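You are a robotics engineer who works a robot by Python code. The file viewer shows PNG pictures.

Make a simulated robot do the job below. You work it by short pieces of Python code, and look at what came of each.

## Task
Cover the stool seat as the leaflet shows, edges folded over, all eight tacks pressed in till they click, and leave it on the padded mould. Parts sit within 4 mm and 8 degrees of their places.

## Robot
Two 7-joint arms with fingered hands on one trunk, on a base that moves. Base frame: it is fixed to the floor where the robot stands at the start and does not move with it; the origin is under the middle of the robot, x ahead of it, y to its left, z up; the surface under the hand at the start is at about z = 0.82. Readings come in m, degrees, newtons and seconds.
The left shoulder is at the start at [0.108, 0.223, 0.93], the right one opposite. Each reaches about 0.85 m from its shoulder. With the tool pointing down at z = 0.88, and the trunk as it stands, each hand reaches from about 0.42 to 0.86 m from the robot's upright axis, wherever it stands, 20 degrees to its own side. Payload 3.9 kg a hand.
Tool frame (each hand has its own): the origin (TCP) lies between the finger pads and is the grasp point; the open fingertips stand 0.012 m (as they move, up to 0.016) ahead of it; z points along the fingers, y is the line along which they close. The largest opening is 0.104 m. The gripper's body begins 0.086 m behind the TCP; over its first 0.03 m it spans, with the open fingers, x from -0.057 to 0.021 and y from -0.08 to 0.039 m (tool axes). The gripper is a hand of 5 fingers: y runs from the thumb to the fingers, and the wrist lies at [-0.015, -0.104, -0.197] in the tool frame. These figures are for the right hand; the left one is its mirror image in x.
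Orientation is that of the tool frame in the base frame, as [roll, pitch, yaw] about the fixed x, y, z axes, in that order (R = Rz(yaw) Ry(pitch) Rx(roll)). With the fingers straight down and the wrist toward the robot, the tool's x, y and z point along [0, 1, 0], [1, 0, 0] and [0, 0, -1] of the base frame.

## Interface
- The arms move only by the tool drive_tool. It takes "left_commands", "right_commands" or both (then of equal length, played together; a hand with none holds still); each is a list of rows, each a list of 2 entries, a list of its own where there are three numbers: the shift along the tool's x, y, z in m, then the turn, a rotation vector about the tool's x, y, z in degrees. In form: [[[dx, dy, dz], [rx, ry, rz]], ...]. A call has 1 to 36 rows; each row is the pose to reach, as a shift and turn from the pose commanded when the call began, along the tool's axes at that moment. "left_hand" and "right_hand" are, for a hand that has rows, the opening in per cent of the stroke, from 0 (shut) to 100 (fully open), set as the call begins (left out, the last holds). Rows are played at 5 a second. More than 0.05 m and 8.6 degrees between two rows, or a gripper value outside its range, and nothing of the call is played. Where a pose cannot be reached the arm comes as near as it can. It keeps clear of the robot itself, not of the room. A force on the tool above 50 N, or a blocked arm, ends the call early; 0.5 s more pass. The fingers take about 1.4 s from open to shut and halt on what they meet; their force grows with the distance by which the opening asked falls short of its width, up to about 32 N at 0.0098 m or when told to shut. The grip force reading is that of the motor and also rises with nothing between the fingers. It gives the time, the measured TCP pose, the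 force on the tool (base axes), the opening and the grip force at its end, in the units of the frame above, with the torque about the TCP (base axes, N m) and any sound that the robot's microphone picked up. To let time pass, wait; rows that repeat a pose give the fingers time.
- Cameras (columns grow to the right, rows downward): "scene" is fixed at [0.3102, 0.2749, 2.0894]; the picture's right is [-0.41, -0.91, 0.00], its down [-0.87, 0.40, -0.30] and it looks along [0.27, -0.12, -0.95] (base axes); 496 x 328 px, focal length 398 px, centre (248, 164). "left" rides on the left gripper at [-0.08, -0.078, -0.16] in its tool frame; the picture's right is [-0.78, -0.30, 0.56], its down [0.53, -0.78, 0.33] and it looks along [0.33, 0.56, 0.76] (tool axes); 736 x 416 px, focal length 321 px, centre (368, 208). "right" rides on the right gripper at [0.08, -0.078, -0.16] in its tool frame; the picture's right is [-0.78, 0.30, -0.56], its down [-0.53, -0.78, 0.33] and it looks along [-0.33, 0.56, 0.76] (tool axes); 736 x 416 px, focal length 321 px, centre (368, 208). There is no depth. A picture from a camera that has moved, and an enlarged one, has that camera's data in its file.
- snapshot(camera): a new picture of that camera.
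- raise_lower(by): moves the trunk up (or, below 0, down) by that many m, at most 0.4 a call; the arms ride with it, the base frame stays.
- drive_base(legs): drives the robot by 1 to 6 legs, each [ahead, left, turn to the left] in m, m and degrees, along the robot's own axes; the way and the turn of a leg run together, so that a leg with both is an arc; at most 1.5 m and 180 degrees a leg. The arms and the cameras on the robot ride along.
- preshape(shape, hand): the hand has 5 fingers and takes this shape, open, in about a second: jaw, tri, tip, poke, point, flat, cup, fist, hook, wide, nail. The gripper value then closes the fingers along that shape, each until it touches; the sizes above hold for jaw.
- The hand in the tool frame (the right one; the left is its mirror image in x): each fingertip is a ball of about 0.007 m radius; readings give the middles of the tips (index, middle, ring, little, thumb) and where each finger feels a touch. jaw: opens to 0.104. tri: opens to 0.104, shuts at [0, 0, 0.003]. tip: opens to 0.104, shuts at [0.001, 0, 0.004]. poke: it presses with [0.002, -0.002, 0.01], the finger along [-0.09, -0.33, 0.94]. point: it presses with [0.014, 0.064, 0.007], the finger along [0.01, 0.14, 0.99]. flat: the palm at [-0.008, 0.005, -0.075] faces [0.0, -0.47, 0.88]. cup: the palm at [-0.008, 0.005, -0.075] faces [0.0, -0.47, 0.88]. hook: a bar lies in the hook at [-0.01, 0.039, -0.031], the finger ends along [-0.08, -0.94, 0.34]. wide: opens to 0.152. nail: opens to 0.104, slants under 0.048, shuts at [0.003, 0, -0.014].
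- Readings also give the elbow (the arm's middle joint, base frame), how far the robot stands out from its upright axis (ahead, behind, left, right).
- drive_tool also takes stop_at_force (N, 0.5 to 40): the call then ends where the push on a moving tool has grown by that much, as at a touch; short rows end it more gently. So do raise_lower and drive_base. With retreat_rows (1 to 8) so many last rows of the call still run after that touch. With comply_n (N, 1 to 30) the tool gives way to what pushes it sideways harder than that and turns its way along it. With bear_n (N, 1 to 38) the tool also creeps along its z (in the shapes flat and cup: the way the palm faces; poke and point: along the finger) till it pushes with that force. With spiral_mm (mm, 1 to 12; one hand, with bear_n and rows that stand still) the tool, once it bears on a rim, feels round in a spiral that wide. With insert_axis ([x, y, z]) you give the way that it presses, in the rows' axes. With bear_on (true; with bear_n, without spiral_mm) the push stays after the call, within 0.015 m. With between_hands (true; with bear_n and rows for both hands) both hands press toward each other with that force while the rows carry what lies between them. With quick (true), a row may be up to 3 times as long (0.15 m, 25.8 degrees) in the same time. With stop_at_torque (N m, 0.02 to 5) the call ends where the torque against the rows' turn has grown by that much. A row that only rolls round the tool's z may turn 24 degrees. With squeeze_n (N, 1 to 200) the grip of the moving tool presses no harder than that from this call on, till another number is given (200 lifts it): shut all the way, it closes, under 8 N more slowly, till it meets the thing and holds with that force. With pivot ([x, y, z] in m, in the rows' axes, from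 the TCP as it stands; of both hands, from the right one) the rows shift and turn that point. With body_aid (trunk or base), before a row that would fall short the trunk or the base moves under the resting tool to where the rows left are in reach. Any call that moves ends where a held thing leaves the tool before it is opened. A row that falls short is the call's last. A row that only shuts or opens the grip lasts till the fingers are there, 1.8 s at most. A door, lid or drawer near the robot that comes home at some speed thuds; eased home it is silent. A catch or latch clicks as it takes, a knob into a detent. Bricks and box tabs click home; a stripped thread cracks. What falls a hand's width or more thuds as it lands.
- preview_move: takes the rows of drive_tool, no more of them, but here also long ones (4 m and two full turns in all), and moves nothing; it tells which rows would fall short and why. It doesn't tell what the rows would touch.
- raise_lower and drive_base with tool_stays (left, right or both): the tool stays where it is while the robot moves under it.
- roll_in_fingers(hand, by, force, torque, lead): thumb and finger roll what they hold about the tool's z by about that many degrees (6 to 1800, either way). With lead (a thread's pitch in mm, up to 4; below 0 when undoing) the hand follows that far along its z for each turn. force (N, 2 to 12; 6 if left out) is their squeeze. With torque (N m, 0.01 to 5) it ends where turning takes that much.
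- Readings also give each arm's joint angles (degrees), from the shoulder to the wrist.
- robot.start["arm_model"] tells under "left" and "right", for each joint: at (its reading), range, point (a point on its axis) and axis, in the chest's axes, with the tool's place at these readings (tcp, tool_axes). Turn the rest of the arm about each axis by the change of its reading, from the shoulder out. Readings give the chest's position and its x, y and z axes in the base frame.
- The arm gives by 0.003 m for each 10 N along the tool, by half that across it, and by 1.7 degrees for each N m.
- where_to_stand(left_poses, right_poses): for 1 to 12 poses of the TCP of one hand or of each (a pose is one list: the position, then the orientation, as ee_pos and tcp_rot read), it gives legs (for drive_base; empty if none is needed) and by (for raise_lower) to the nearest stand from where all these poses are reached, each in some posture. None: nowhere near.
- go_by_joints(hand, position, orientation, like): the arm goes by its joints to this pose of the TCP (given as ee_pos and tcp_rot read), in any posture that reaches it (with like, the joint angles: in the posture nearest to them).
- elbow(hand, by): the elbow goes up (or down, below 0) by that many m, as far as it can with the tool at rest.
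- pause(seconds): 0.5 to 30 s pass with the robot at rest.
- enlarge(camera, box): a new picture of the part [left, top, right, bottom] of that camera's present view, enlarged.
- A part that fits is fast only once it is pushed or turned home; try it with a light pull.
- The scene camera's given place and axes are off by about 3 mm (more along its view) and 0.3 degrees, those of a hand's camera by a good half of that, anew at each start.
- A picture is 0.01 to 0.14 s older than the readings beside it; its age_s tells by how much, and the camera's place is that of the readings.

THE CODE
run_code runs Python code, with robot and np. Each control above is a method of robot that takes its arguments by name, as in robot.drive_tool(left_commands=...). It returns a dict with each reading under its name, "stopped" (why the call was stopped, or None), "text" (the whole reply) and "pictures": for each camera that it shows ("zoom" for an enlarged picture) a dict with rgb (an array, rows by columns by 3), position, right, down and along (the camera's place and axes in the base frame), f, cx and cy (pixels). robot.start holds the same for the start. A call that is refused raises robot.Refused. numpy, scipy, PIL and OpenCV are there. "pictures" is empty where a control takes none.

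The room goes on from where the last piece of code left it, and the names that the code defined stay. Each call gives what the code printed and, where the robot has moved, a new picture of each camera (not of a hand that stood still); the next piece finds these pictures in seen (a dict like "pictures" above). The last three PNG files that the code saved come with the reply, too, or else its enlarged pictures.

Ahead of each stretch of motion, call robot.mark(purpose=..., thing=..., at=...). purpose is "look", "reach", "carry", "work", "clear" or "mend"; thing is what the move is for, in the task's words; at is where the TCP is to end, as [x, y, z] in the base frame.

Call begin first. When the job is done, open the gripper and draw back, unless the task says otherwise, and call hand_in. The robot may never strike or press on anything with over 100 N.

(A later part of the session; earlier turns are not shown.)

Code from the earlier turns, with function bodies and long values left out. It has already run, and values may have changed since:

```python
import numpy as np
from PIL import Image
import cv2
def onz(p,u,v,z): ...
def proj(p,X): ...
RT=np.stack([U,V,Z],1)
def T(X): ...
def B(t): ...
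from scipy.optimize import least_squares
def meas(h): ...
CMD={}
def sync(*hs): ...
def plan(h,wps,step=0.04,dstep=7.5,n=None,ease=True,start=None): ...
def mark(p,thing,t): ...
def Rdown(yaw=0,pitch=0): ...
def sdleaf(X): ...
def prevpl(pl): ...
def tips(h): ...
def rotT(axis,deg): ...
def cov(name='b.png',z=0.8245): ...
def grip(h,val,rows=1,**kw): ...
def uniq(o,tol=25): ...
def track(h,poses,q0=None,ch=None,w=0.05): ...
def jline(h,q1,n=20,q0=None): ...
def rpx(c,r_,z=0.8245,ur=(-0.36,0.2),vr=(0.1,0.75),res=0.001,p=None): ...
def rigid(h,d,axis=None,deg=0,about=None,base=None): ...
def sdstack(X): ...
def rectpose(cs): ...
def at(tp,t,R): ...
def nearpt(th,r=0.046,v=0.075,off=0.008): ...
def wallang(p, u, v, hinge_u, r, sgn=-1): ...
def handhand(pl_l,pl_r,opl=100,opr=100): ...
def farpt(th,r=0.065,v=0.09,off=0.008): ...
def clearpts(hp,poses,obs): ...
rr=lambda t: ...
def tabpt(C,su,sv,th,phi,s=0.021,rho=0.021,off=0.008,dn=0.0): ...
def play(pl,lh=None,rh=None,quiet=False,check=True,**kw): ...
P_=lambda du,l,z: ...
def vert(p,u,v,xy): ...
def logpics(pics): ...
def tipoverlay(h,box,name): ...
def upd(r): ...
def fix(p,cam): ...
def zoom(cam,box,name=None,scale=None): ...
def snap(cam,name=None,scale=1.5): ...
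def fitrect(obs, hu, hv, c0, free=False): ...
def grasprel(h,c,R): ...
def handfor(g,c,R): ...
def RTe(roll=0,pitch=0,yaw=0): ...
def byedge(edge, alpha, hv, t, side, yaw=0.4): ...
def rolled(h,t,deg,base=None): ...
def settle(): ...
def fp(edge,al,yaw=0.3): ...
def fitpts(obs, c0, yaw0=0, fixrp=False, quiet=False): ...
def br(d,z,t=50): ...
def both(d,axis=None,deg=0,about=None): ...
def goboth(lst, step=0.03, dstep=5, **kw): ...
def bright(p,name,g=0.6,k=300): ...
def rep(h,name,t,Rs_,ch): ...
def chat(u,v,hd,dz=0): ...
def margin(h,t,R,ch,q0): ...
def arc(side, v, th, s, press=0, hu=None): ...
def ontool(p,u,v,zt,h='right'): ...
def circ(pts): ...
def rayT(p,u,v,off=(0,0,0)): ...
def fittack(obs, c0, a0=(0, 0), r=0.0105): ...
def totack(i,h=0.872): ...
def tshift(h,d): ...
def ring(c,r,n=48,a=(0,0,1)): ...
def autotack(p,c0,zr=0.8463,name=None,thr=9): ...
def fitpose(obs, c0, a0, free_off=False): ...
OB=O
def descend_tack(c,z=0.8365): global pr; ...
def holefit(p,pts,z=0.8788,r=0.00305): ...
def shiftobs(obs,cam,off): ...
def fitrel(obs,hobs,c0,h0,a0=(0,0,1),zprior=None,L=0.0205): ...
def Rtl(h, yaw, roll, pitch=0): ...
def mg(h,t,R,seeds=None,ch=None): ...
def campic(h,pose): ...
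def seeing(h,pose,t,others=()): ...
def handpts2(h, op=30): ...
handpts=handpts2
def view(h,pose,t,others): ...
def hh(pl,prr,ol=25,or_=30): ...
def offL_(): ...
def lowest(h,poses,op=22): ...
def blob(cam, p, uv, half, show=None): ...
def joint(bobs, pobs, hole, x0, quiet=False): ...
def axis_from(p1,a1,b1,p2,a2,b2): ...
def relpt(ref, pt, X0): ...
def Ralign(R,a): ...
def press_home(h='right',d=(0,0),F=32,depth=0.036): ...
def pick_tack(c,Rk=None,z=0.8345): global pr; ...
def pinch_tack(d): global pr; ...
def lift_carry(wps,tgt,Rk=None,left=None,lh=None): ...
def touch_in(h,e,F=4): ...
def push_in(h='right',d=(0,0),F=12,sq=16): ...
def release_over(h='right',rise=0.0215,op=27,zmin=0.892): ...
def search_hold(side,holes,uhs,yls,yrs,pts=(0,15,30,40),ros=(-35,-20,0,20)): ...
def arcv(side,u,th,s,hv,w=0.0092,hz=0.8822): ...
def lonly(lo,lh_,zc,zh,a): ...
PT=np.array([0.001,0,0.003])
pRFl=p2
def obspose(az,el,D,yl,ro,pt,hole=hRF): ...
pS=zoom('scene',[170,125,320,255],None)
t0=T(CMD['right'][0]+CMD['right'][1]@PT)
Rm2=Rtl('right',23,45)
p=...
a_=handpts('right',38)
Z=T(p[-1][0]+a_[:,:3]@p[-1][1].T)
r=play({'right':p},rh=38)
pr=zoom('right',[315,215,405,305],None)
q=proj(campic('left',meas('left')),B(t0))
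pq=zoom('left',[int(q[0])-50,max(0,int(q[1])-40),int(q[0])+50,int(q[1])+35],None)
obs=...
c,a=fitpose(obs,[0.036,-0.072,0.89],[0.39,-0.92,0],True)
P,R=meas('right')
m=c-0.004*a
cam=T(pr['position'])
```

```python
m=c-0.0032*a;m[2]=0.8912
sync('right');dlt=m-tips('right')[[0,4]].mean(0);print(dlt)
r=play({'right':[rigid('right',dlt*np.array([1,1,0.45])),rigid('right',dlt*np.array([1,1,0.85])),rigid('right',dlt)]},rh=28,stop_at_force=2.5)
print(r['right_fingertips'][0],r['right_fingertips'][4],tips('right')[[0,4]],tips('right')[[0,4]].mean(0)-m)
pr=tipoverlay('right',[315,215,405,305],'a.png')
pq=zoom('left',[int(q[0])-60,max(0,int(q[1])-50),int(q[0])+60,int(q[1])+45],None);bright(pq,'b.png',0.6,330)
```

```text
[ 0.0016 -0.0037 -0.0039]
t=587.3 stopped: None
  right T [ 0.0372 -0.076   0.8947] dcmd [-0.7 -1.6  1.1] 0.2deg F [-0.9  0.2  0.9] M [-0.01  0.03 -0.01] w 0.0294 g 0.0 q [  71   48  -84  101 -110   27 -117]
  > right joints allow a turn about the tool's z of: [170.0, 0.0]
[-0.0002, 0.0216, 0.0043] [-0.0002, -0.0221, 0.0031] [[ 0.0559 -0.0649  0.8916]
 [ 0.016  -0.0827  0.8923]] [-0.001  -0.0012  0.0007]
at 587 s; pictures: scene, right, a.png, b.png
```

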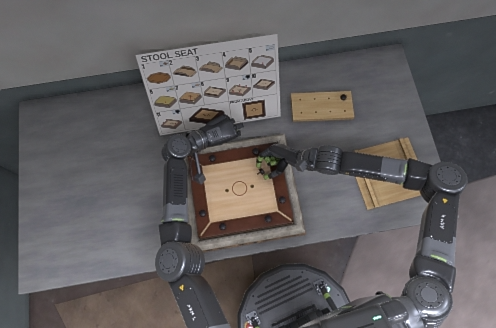

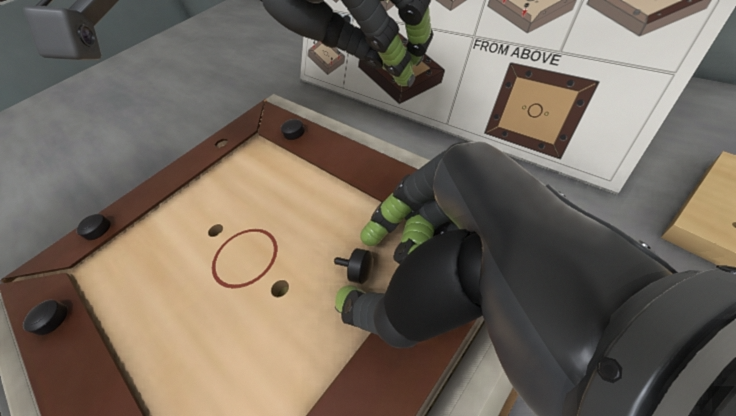

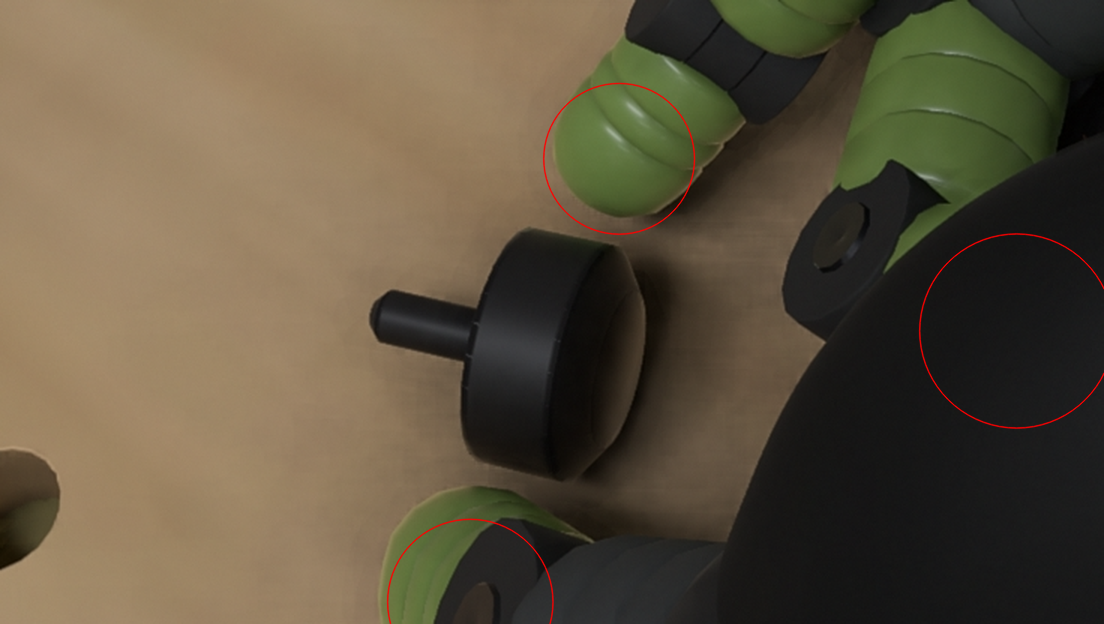

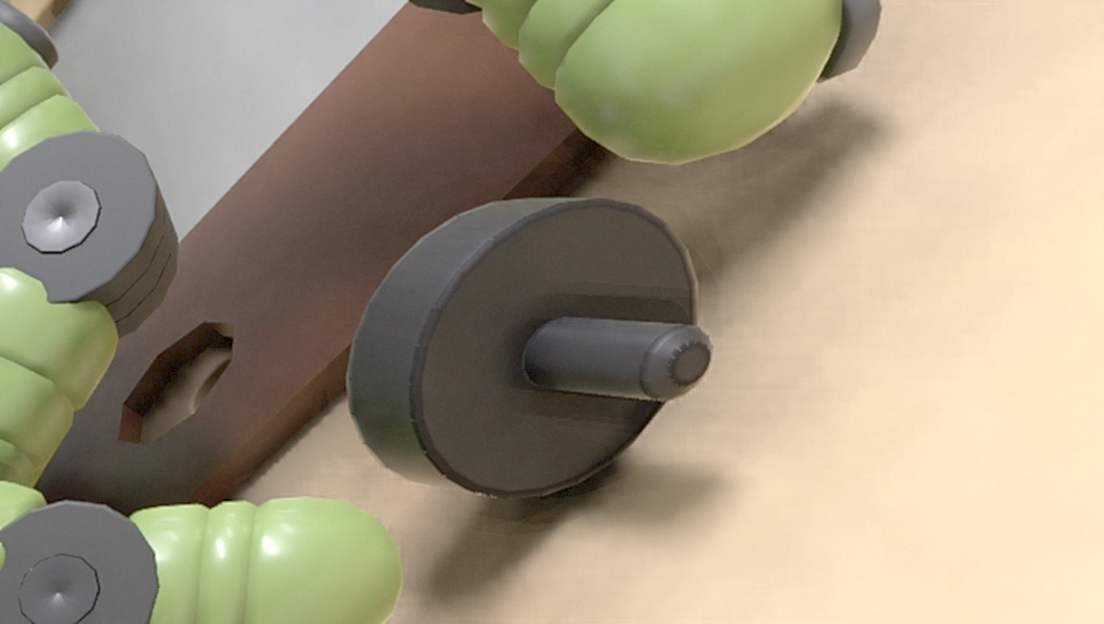

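```python
sync('right')
r=play({'right':[rigid('right',[0.0006,0.0003,-0.0014])]},quiet=True)
print(tips('right')[[0,4]].mean(0)-m,r['right_force'],r.get('right_touch'))
r=play({'right':[CMD['right']]*2},rh=0,squeeze_n=14)
print(tips('right')[[0,4]],r['right_fingertips'][0],r['right_fingertips'][4])
pr=zoom('right',[315,215,405,305],None);bright(pr,'a.png',0.5,330)
pq=zoom('left',[int(q[0])-60,max(0,int(q[1])-50),int(q[0])+60,int(q[1])+45],None);bright(pq,'b.png',0.6,330)
```

```text
[-0.0004  0.0006 -0.0006] [0.9, 1.1, 0.6] None
t=589.6 stopped: None
  right T [ 0.0378 -0.0741  0.8931] dcmd [ 0.   1.6 -0.2] 0.0deg F [-0.8  0.4  0.7] M [-0.01 -0.02  0.  ] w 0.0159 g 14.3 q [  71   48  -84  101 -110   27 -117]
  > left_mean force: [0.1, 0.26, 0.16]
  > right_mean force: [-0.23, 0.02, 0.21]
  > right_touch: [[-0.0004, 0.0116, 0.0036], -, -, -, [-0.0001, -0.0096, 0.0032]]
  > right joints allow a turn about the tool's z of: [170.0, 0.0]
[[ 0.0504 -0.0663  0.8907]
 [ 0.0225 -0.0782  0.8901]] [-0.0002, 0.0146, 0.0033] [-0.0005, -0.0157, 0.0036]
at 590 s; pictures: scene, right, a.png, b.png
```

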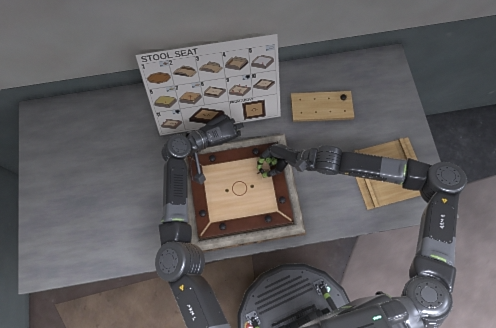

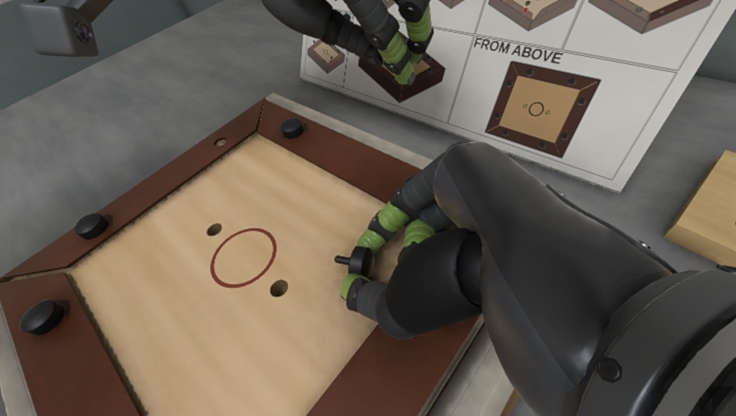

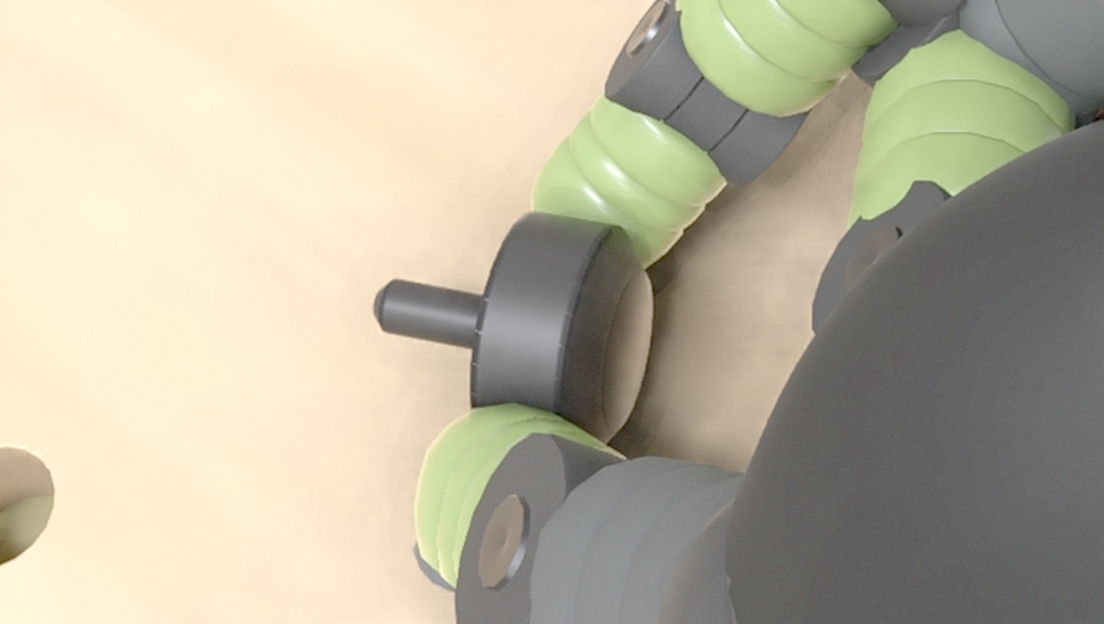

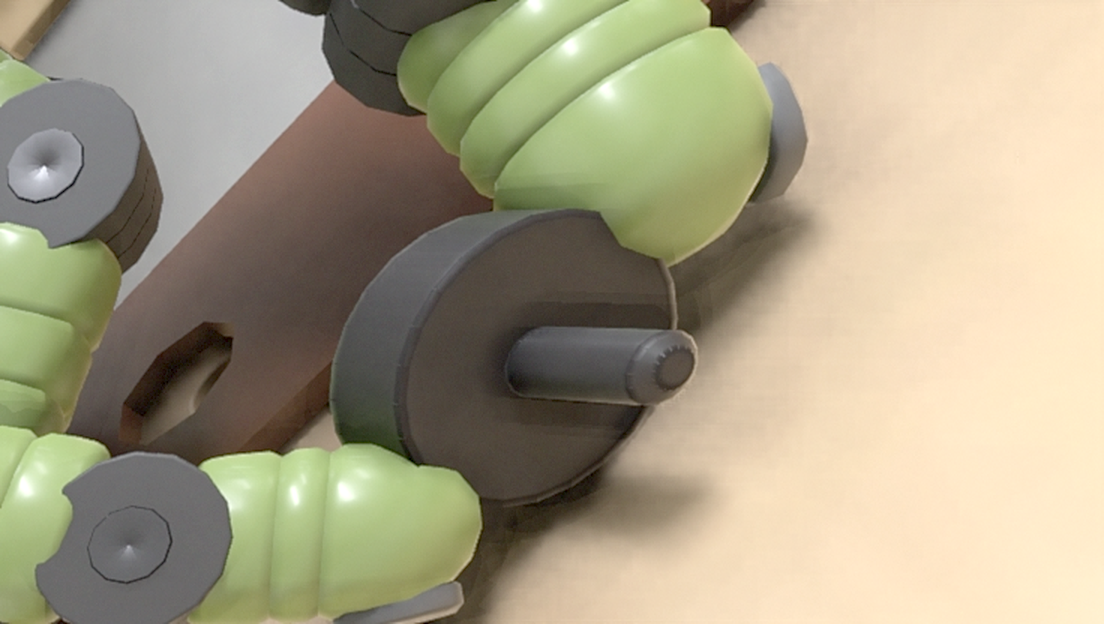

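```python
obs=OB('r',pr,[(534,211),(519,219),(503,245),(490,275),(482,300),(474,345),(471,375),(472,405)],0.0075,0.0105)\
+OB('r',pr,[(618,226),(605,232),(590,253),(574,288),(563,325),(557,362),(555,400)],0,0.0105)+OB('r',pr,[(380,306)],0.0205,0)\
+OB('l',pq,[(600,211),(565,210),(525,220),(485,241),(450,270),(422,305),(402,347),(394,395),(397,435),(410,462),(490,503),(520,505),(560,492),(603,462),(638,425),(677,310),(672,275)],0.0075,0.0105)\
+OB('l',pq,[(490,212),(450,222),(410,243),(375,277),(348,315),(333,360),(330,405),(336,435)],0,0.0105)+OB('l',pq,[(674,366)],0.0205,0)
c,a=fitpose(obs,[0.036,-0.072,0.89],[0.39,-0.92,0],True)
P,R=meas('right');aT=R.T@(RT@a);fT=R.T@(B(c-0.0205*a)-P);cT=R.T@(B(c)-P);print('axis tool',aT,'foot tool',fT,'rim tool',cT)
pq3=zoom('left',[528,70,572,105],None);bright(pq3,'a.png',0.55,380)
im=pS['rgb'][160:230,610:680];Image.fromarray(np.clip((cv2.resize(im,None,fx=10,fy=10,interpolation=cv2.INTER_CUBIC)/255.)**0.7*320,0,255).astype(np.uint8)).save('b.png')
im=pRFl['rgb'][330:550,500:720];Image.fromarray(np.clip((cv2.resize(im,None,fx=3,fy=3,interpolation=cv2.INTER_CUBIC)/255.)**0.6*350,0,255).astype(np.uint8)).save('c.png')
```

```text
rim centre [ 0.0396 -0.0743  0.8903] axis [ 0.408 -0.913  0.002] tilt 89.9 az -66.0 off [ 1.2  2.1 -0.9] rms 0.11
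axis tool [-0.7069  0.0191 -0.7071] foot tool [0.0119 0.0012 0.0158] rim tool [-0.0026  0.0016  0.0013]
at 590 s; pictures: a.png, b.png, c.png
```

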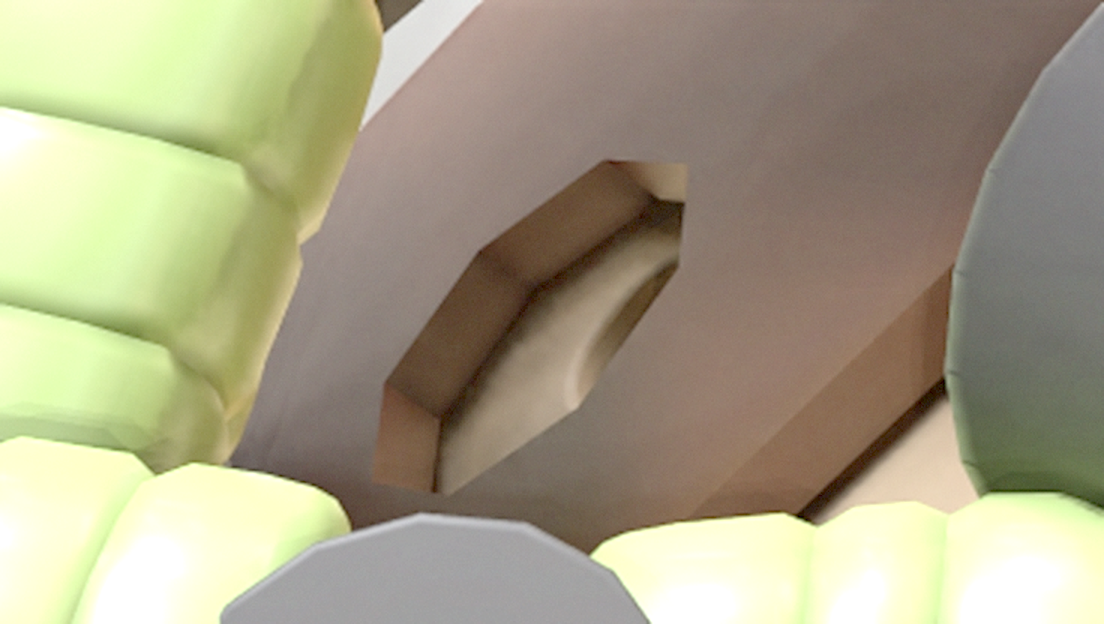

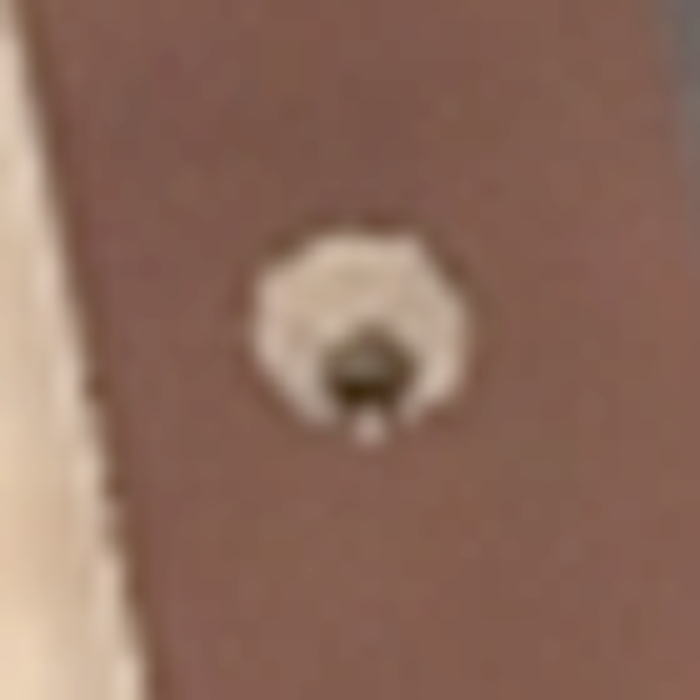

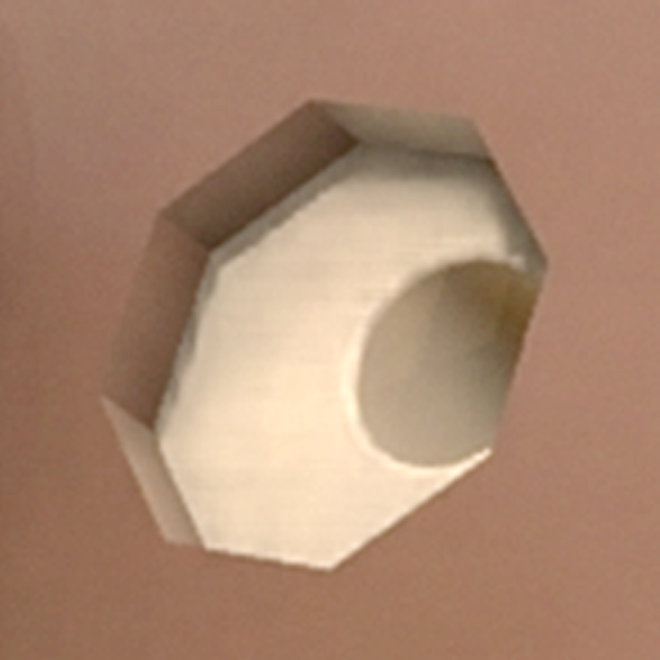

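```python
V1=[(610,160),(686,164),(680,265),(577,407),(447,495),(372,484),(386,382),(480,253)]
H1=[(676,263),(650,278),(622,305),(600,338),(585,370),(580,398)]
V2=[(500+x/3,330+y/3) for x,y in [(313,99),(472,117),(549,267),(492,455),(332,571),(167,543),(101,398),(160,215)]]
H2=[(500+x/3,330+y/3) for x,y in [(505,260),(465,261),(420,280),(380,320),(358,380),(368,430),(400,460),(440,467),(475,456)]]
for p_,V in ((pq3,V1),(pRFl,V2)):
    X=np.array([T(onz(p_,u,v,0.886)) for u,v in V]);cc=X.mean(0);d=X-cc;print(cc,(np.linalg.norm(d,axis=1)*1000).round(2),np.degrees(np.arctan2(d[:,1],d[:,0])).round())
def holeat(p_,H,z):
    X=np.array([T(onz(p_,u,v,z))[:2] for u,v in H])*1000
    s=least_squares(lambda x:np.linalg.norm(X-x,axis=1)-3.05,X.mean(0)+[0,2]);return s.x,np.abs(s.fun).max()
for dz in (3,4,5,6,7):
    zo=0.886;zh=zo-dz/1000;o=[]
    for p_,V,H in ((pq3,V1,H1),(pRFl,V2,H2)):
        cc=np.array([T(onz(p_,u,v,zo)) for u,v in V]).mean(0)[:2]*1000;h,e=holeat(p_,H,zh);o.append(((h-cc).round(2),round(e,2)))
    o.append(((T(onz(pS,646.8,196.9,zh))-T(onz(pS,646.1,193.2,zo)))[:2]*1000).round(2))
    print(dz,o)
```

```text
[ 0.0575 -0.116   0.886 ] [6.67 6.78 6.75 6.67 6.74 6.88 6.74 6.56] [-138. -178.  137.   90.   43.    1.  -44.  -90.]
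[ 0.0562 -0.1169  0.886 ] [6.98 6.88 6.77 6.9  6.92 6.84 6.79 6.88] [ -90. -134.  180.  135.   91.   45.    1.  -45.]
3 [(array([-2.4 ,  1.43]), np.float64(0.09)), (array([-2.39,  0.17]), np.float64(0.21)), array([-1.58, -0.35])]
4 [(array([-2.11, -0.37]), np.float64(0.1)), (array([-1.81, -0.45]), np.float64(0.18)), array([-1.28, -0.47])]
5 [(array([-1.81, -2.17]), np.float64(0.11)), (array([-1.23, -1.07]), np.float64(0.15)), array([-0.98, -0.59])]
6 [(array([-1.52, -3.97]), np.float64(0.12)), (array([-0.66, -1.69]), np.float64(0.13)), array([-0.68, -0.71])]
7 [(array([-1.22, -5.77]), np.float64(0.13)), (array([-0.08, -2.3 ]), np.float64(0.1)), array([-0.38, -0.84])]
at 590 s; pictures: none, as the robot has not moved
```

```python
hoff=np.array([-0.0019,-0.0004,-0.004]);hRF=np.array([0.0565,-0.1178])
sync('right');t0=T(CMD['right'][0]+CMD['right'][1]@PT)
RF1=Ralign(Rtl('right',38,-45)@np.eye(3),[0,0,1]) if False else Rtl('right',38,-45)
aw=(RF1@aT)@RT;k=np.cross(aw,[0,0,1]);RF1=rotT(k/np.linalg.norm(k),np.degrees(np.arcsin(np.linalg.norm(k))))@RF1;print((RF1@aT)@RT)
end=at(fT,[*hRF,0.8955],RF1)
wr=[at(PT,t0+[0,0,0.012],Rtl('right',23,43)),at(PT,[0.042,-0.085,0.918],Rtl('right',27,15)),at(PT,[0.052,-0.108,0.922],Rtl('right',34,-25)),end]
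p=plan('right',wr,0.02,7.5);print(len(p),min(hh(CMD['left'],q_,0,25) for q_ in p),[round(float(T(P+R@fT)[2]),3) for P,R in p]);prevpl({'right':p})
mark('mend','tack',T(end[0]))
r=play({'right':p+[p[-1]]})
print(r['right_fingertips'][0],r['right_fingertips'][4]);P,R=meas('right');print('foot',T(P+R@fT))
pr=zoom('right',[295,215,405,305],None);bright(pr,'a.png',0.5,330)
pq=zoom('left',[490,45,590,115],None);bright(pq,'b.png',0.55,350)
```

```text
[ 0. -0.  1.]
15 0.06343144202241581 [0.9, 0.906, 0.909, 0.909, 0.909, 0.908, 0.908, 0.907, 0.907, 0.906, 0.906, 0.904, 0.9, 0.897, 0.895]
every row is in reach
t=593.0 stopped: None
  right T [ 0.0541 -0.1156  0.9152] dcmd [0.5 1.  0.2] 0.4deg F [ 0.1 -0.9 -0.3] M [0.   0.03 0.04] w 0.0159 g 14.6 q [  98   19 -111  107 -145   92 -122]
  > right_touch: [[-0.0006, 0.0114, 0.0042], -, -, -, [0.0004, -0.01, 0.0031]]
  > right joints allow a turn about the tool's z of: [110.0, -40.0]
[-0.0002, 0.0146, 0.0033] [-0.0005, -0.0157, 0.0036]
foot [ 0.0569 -0.1168  0.8957]
at 593 s; pictures: scene, right, a.png, b.png
```

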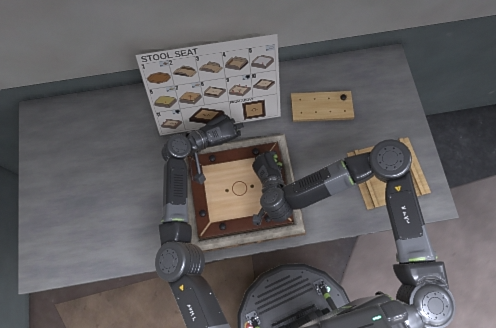

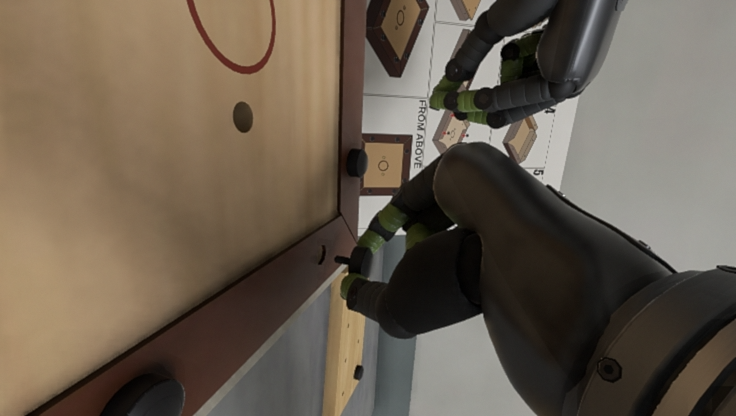

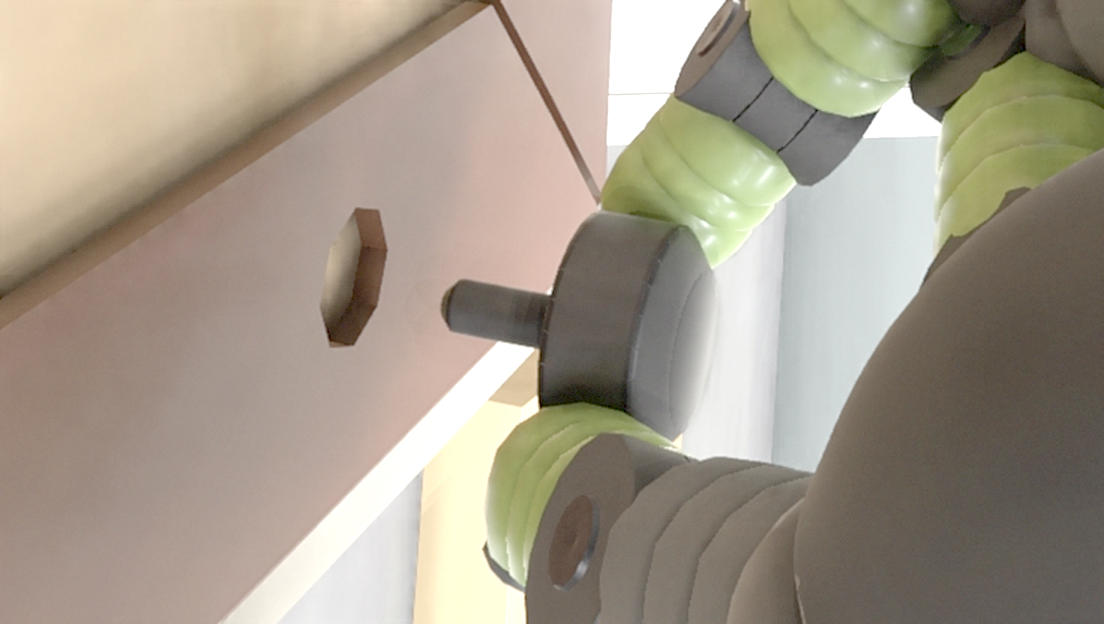

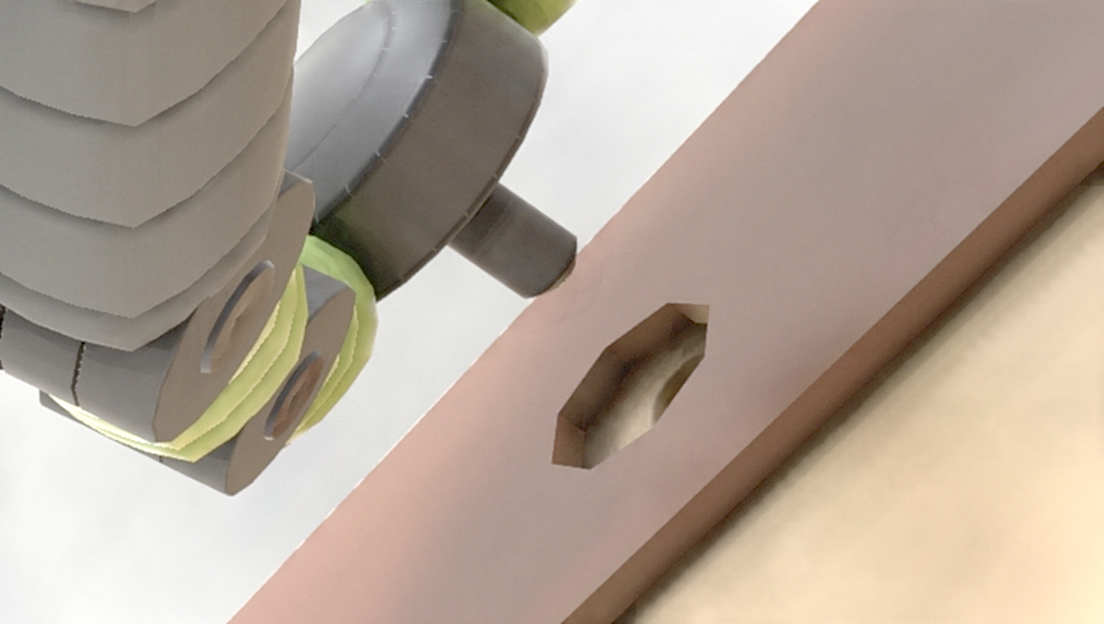

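```python
Vr=np.array([(355,208),(379,210),(387,251),(376,305),(353,345),(330,347),(320,306),(331,249)]);Vl=np.array([(667,303),(709,305),(705,359),(654,427),(590,469),(552,463),(559,411),(607,346)])
X0=np.array([0.0584,-0.1174,0.884])
d1=relpt([(pr,*Vr.mean(0)),(pq,*Vl.mean(0))],[(pr,457.5,305),(pq,553,268.5)],X0);print('shoulder-oct',d1*1000,'shoulder-hole',(d1-hoff)*1000)
d2=relpt([(pr,*Vr.mean(0)),(pq,*Vl.mean(0))],[(pr,547,320),(pq,474,213)],X0);ax=(d2-d1)/np.linalg.norm(d2-d1);print('axis',ax)
print(T(onz(pr,*Vr.mean(0),0.884)),T(onz(pq,*Vl.mean(0),0.884)))
e=d1-hoff-0.0013*ax;print('foot-hole',e*1000)
```

```text
res mm 0.16
shoulder-oct [-3.32    0.9677 11.7175] shoulder-hole [-1.42    1.3677 15.7175]
res mm 0.59
axis [-0.0046  0.0458  0.9989]
[ 0.0584 -0.1173  0.884 ] [ 0.0581 -0.1198  0.884 ]
foot-hole [-1.4141  1.3082 14.4188]
at 593 s; pictures: none, as the robot has not moved
```

```python
sync('right');Pb=T(meas('right')[0])
r=play({'right':[rigid('right',[-e[0],-e[1],-z]) for z in (0.003,0.007,0.010,0.0115,0.0115)]},stop_at_force=3)
print('moved',(T(meas('right')[0])-Pb)*1000)
pr=zoom('right',[305,230,385,290],None);bright(pr,'a.png',0.5,330)
pq=zoom('left',[505,55,585,110],None);bright(pq,'b.png',0.55,350)
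```

```text
t=594.3 stopped: None
  right T [ 0.0554 -0.118   0.9039] dcmd [-0.1 -1.1  0.2] 0.1deg F [-0.8  0.4 -0.2] M [0.03 0.01 0.07] w 0.0159 g 13.9 q [  97   19 -112  106 -146   91 -122]
  > right_touch: [[0.0009, 0.0104, 0.004], -, -, -, [-0.0006, -0.0091, 0.0034]]
  > right joints allow a turn about the tool's z of: [110.0, -40.0]
moved [  1.2784  -2.4527 -11.3   ]
at 594 s; pictures: scene, right, a.png, b.png
```

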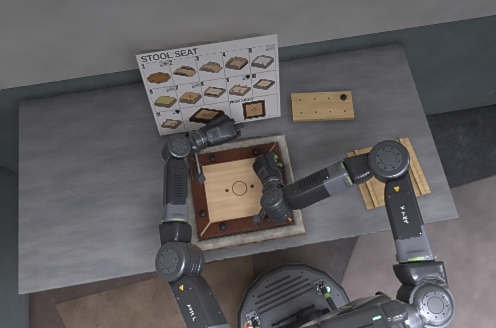

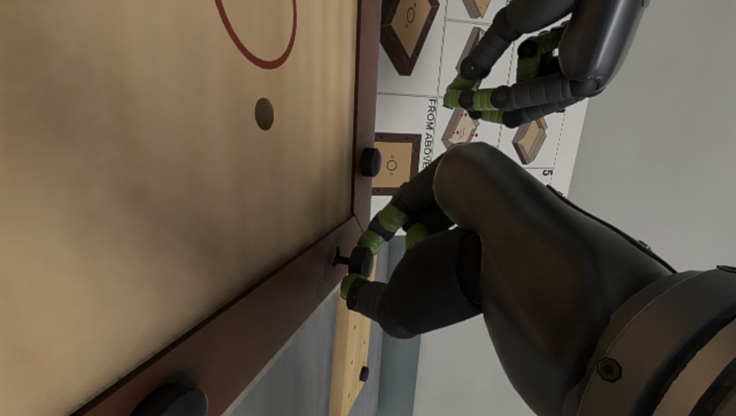

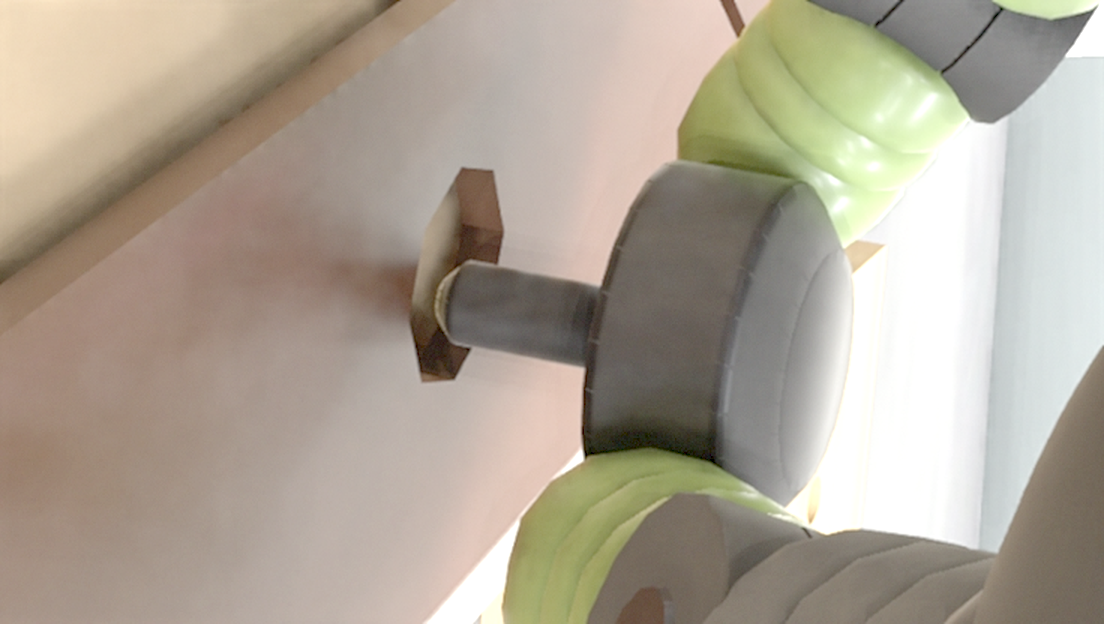

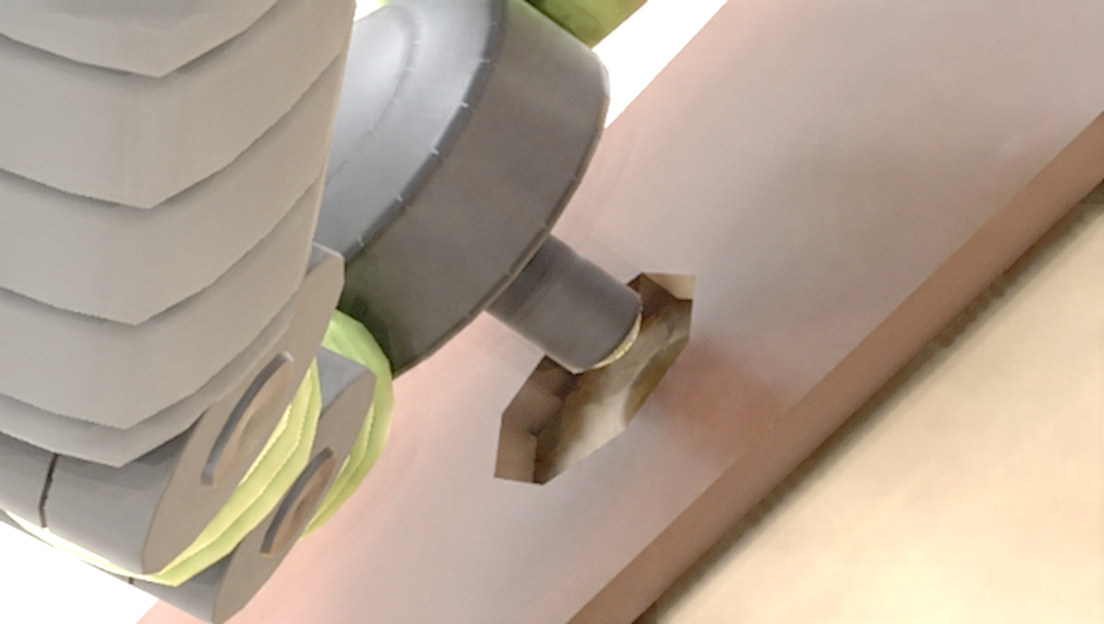

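```python
d1=relpt([(pr,457.5,275),(pq,594.5,378)],[(pr,462.5,302),(pq,608,334.5)],X0)
e=d1-hoff-0.0013*np.array([0,0,1]);print('foot-hole',e*1000)
```

```text
res mm 0.1
foot-hole [-0.1079 -0.2434  3.8392]
at 594 s; pictures: none, as the robot has not moved
```

```python
sync('right');Pb=T(meas('right')[0]);mark('work','tack',Pb+[0,0,-0.009])
r=play({'right':[rigid('right',[0.0001,0.0002,-z]) for z in (0.002,0.0035,0.0048,0.006,0.007,0.008)]},stop_at_force=4)
print('moved',(T(meas('right')[0])-Pb)*1000)
pr=zoom('right',[305,230,385,290],None);bright(pr,'a.png',0.5,330)
pq=zoom('left',[505,55,585,110],None);bright(pq,'b.png',0.55,350)
```

```text
t=596.1 stopped: stopped in row 6 (right hand): the force on the tool changed by as much as was asked; the commanded pose now lies on the row's line, as far along as the tool got
  right T [ 0.0554 -0.1177  0.8998] dcmd [-0.1  0.1  3.9] 0.0deg F [ 0.  -0.1  1.9] M [0.03 0.01 0.01] w 0.0157 g 13.7 q [  96   19 -112  106 -146   91 -121]
  > right_touch: [[-0.0002, 0.0111, 0.0044], -, -, -, [0.0002, -0.0099, 0.0033]]
  > right joints allow a turn about the tool's z of: [110.0, -40.0]
  > stopped in row 6 (right hand): the force on the tool changed by as much as was asked; the commanded pose now lies on the row's line, as far along as the tool got
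moved [ 0.0189  0.3157 -4.1   ]
at 596 s; pictures: scene, right, a.png, b.png
```

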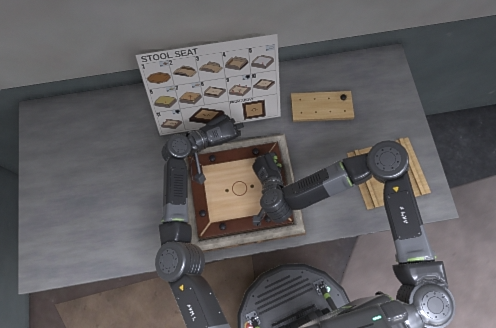

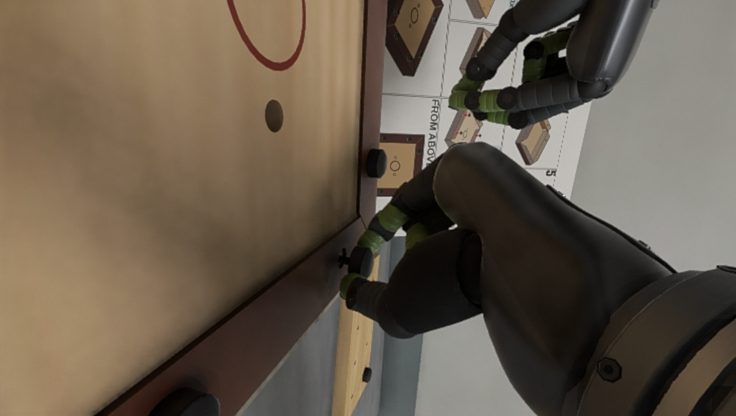

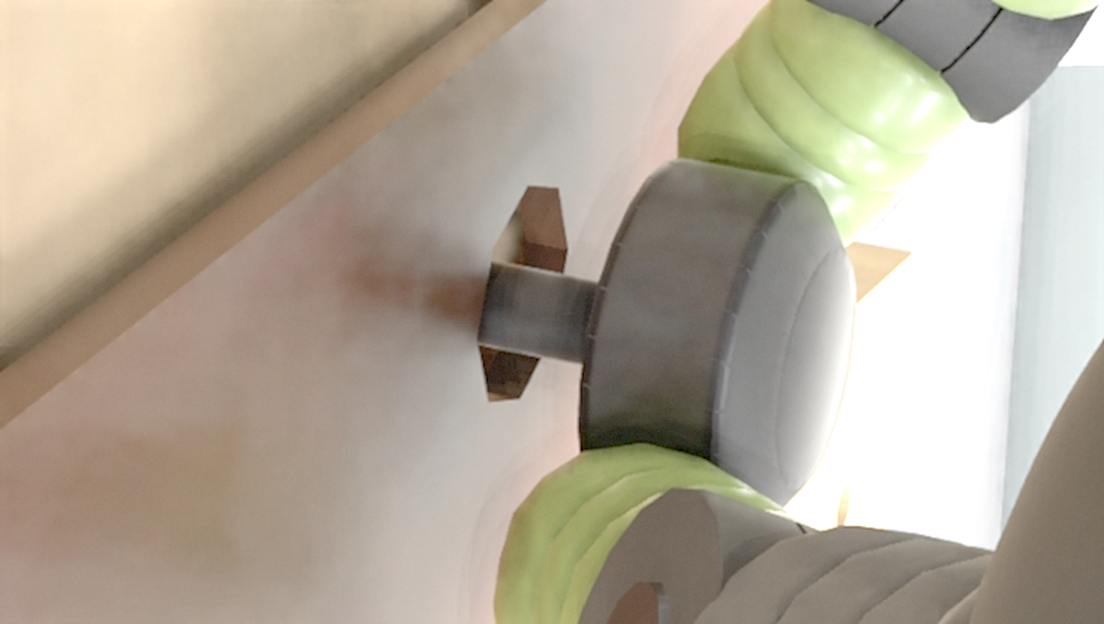

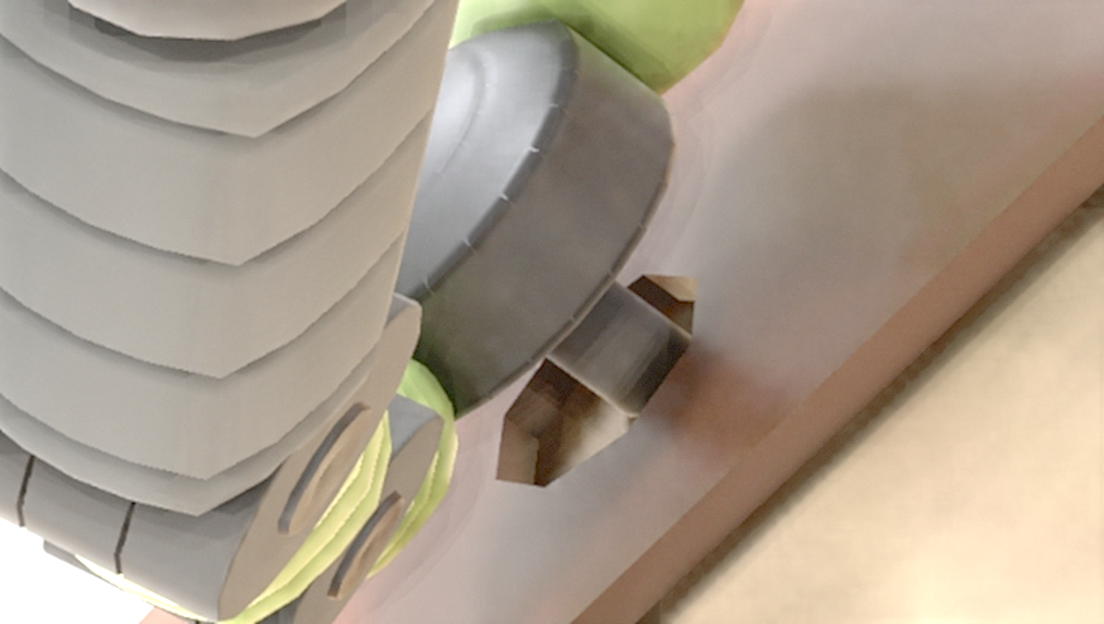

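```python
sync('right');Pb=T(meas('right')[0])
r=play({'right':[rigid('right',[0.00005*z*1000*0.6,-0.00005*z*1000*0.8,-z]) for z in (0.0015,0.003,0.0045,0.006,0.007,0.008,0.009,0.010,0.011)]},stop_at_force=11)
print('moved',(T(meas('right')[0])-Pb)*1000,r['right_fingertips'][0],r['right_fingertips'][4])
pr=zoom('right',[305,230,385,290],None);bright(pr,'a.png',0.5,330)
pq=zoom('left',[505,55,585,110],None);bright(pq,'b.png',0.55,350)
```

```text
t=598.3 stopped: None
  right T [ 0.0553 -0.1168  0.8934] dcmd [-0.5  1.3  4.6] 0.5deg F [-0.9  1.6 10.9] M [-0.   -0.02 -0.02] w 0.0157 g 13.7 q [  96   19 -113  105 -147   91 -121]
  > right_touch: [[0.0003, 0.0117, 0.0036], -, -, -, [-0.0008, -0.0105, 0.0029]]
  > right joints allow a turn about the tool's z of: [110.0, -40.0]
moved [-0.1363  0.8952 -6.4   ] [-0.0002, 0.0146, 0.0033] [0.0002, -0.0158, 0.002]
at 598 s; pictures: scene, right, a.png, b.png
```

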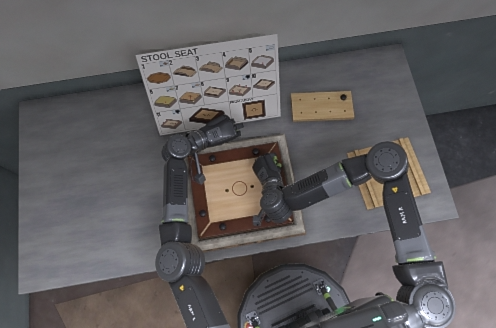

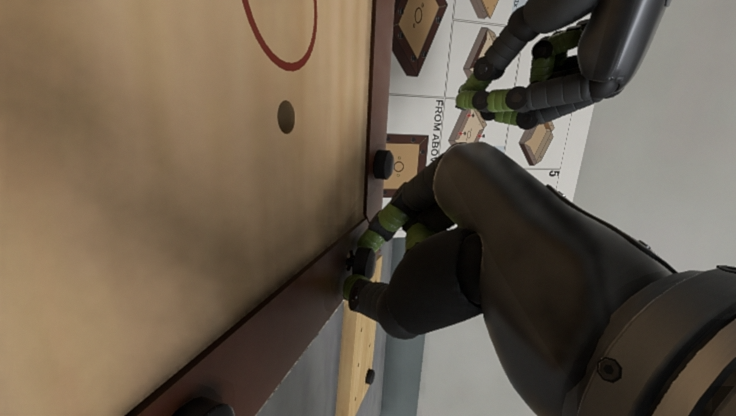

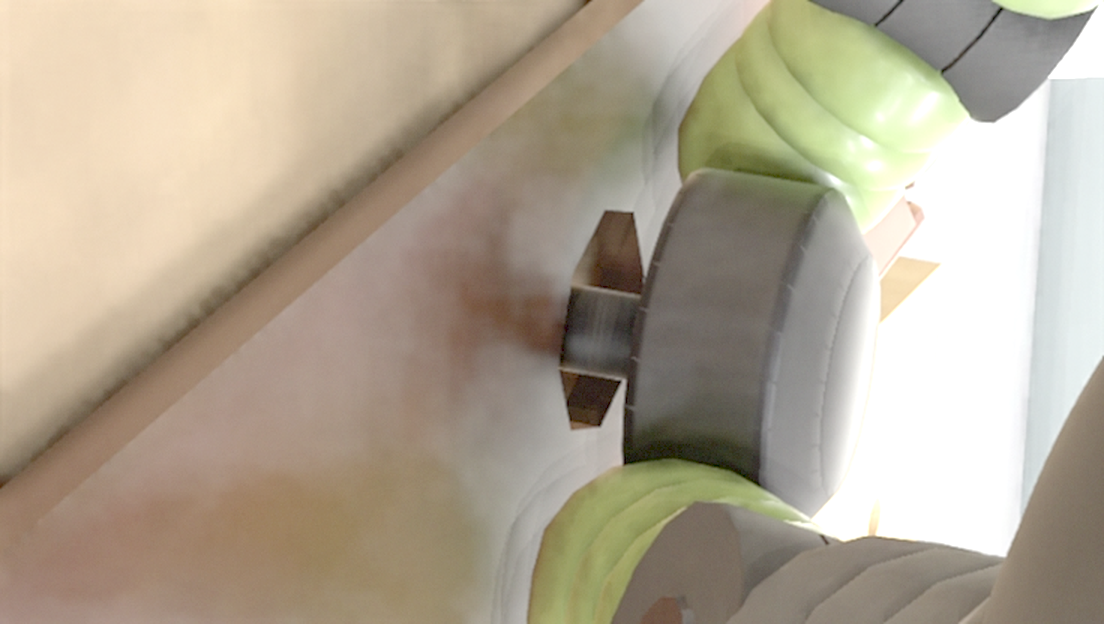

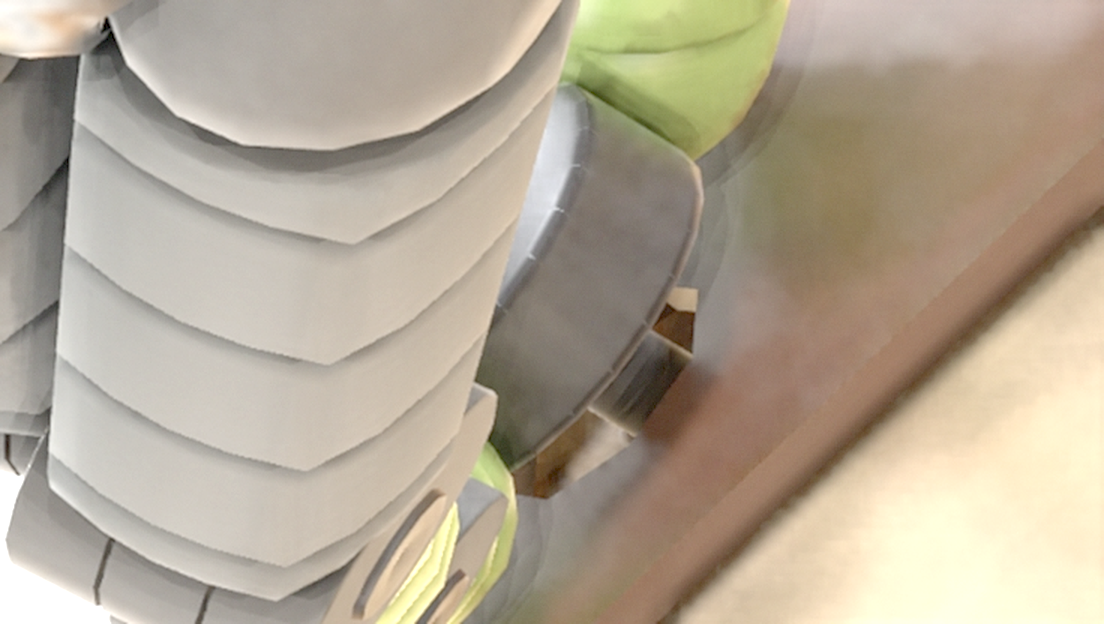

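```python
obs=OB('r',pr,[(706,168),(688,177),(668,213),(652,260),(639,308),(629,357),(624,405),(623,450)],0.0075,0.0105)\
+OB('r',pr,[(828,189),(814,195),(798,222),(784,262),(772,310),(763,360),(758,410),(757,455),(759,482)],0,0.0105)\
+OB('l',pq,[(696,163),(704,190),(700,230),(683,276),(655,326),(617,375),(577,420),(535,455),(512,470)],0.0075,0.0105)\
+OB('l',pq,[(572,84),(590,100),(596,128),(587,170),(567,215),(538,263),(505,308)],0,0.0105)
c,a=fitpose(obs,[0.0565,-0.1178,0.897],[0,0,1],True)
ho=T(onz(pr,602,320,0.8835));print('oct',ho,'hole',ho+hoff,'foot',c-0.0205*a)
d1=relpt([(pr,602,320),(pq,596,390)],[(pr,631,336),(pq,621,371)],X0);print((d1-hoff)*1000)
print(tips('right')[[0,4]])
```

```text
rim centre [ 0.0571 -0.1185  0.8969] axis [0.057 0.003 0.998] tilt 3.2 az 4.0 off [-0.7 -1.6  1.4] rms 0.1
oct [ 0.0595 -0.119   0.8835] hole [ 0.0576 -0.1194  0.8795] foot [ 0.056  -0.1186  0.8764]
res mm 1.02
[0.3435 0.9935 5.3713]
[[ 0.0683 -0.1098  0.8915]
 [ 0.0436 -0.1275  0.8915]]
at 598 s; pictures: none, as the robot has not moved
```

```python
sync('right');t0=T(CMD['right'][0]+CMD['right'][1]@PT);R0=CMD['right'][1]
RF2=Rdown(12,0);PN=np.array([0.0035,0.002,0]);cT2=np.array([0.057,-0.1185])
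end=at(PN,[*cT2,0.917],RF2)
p=[rigid('right',[0,0,0.0035])]+plan('right',[at(PT,t0+[0,0,0.016],R0),at(PT,t0+[0,0,0.026],Rtl('right',27,-25)),end],0.02,7.5,start=rigid('right',[0,0,0.0035]))
print(len(p),min(hh(CMD['left'],q_,0,35) for q_ in p),hh(CMD['left'],end,0,100))
mark('work','tack',T(end[0]))
r=play({'right':p},rh=36)
pq=zoom('left',[505,55,585,110],None);bright(pq,'b.png',0.55,350)
pr=zoom('right',[305,230,395,300],None);bright(pr,'a.png',0.55,330)
```

```text
11 0.0656755880314259 0.06824840664211082
t=600.8 stopped: None
  right T [ 0.0551 -0.1234  0.9125] dcmd [-0.7 -1.  -4.5] 0.6deg F [ 0.4 -0.1  0.6] M [ 0.   -0.01 -0.01] w 0.0363 g 0.1 q [  90   36  -93  107 -130   77 -101]
  > right joints allow a turn about the tool's z of: [300.0, -50.0]
at 601 s; pictures: scene, right, b.png, a.png
```

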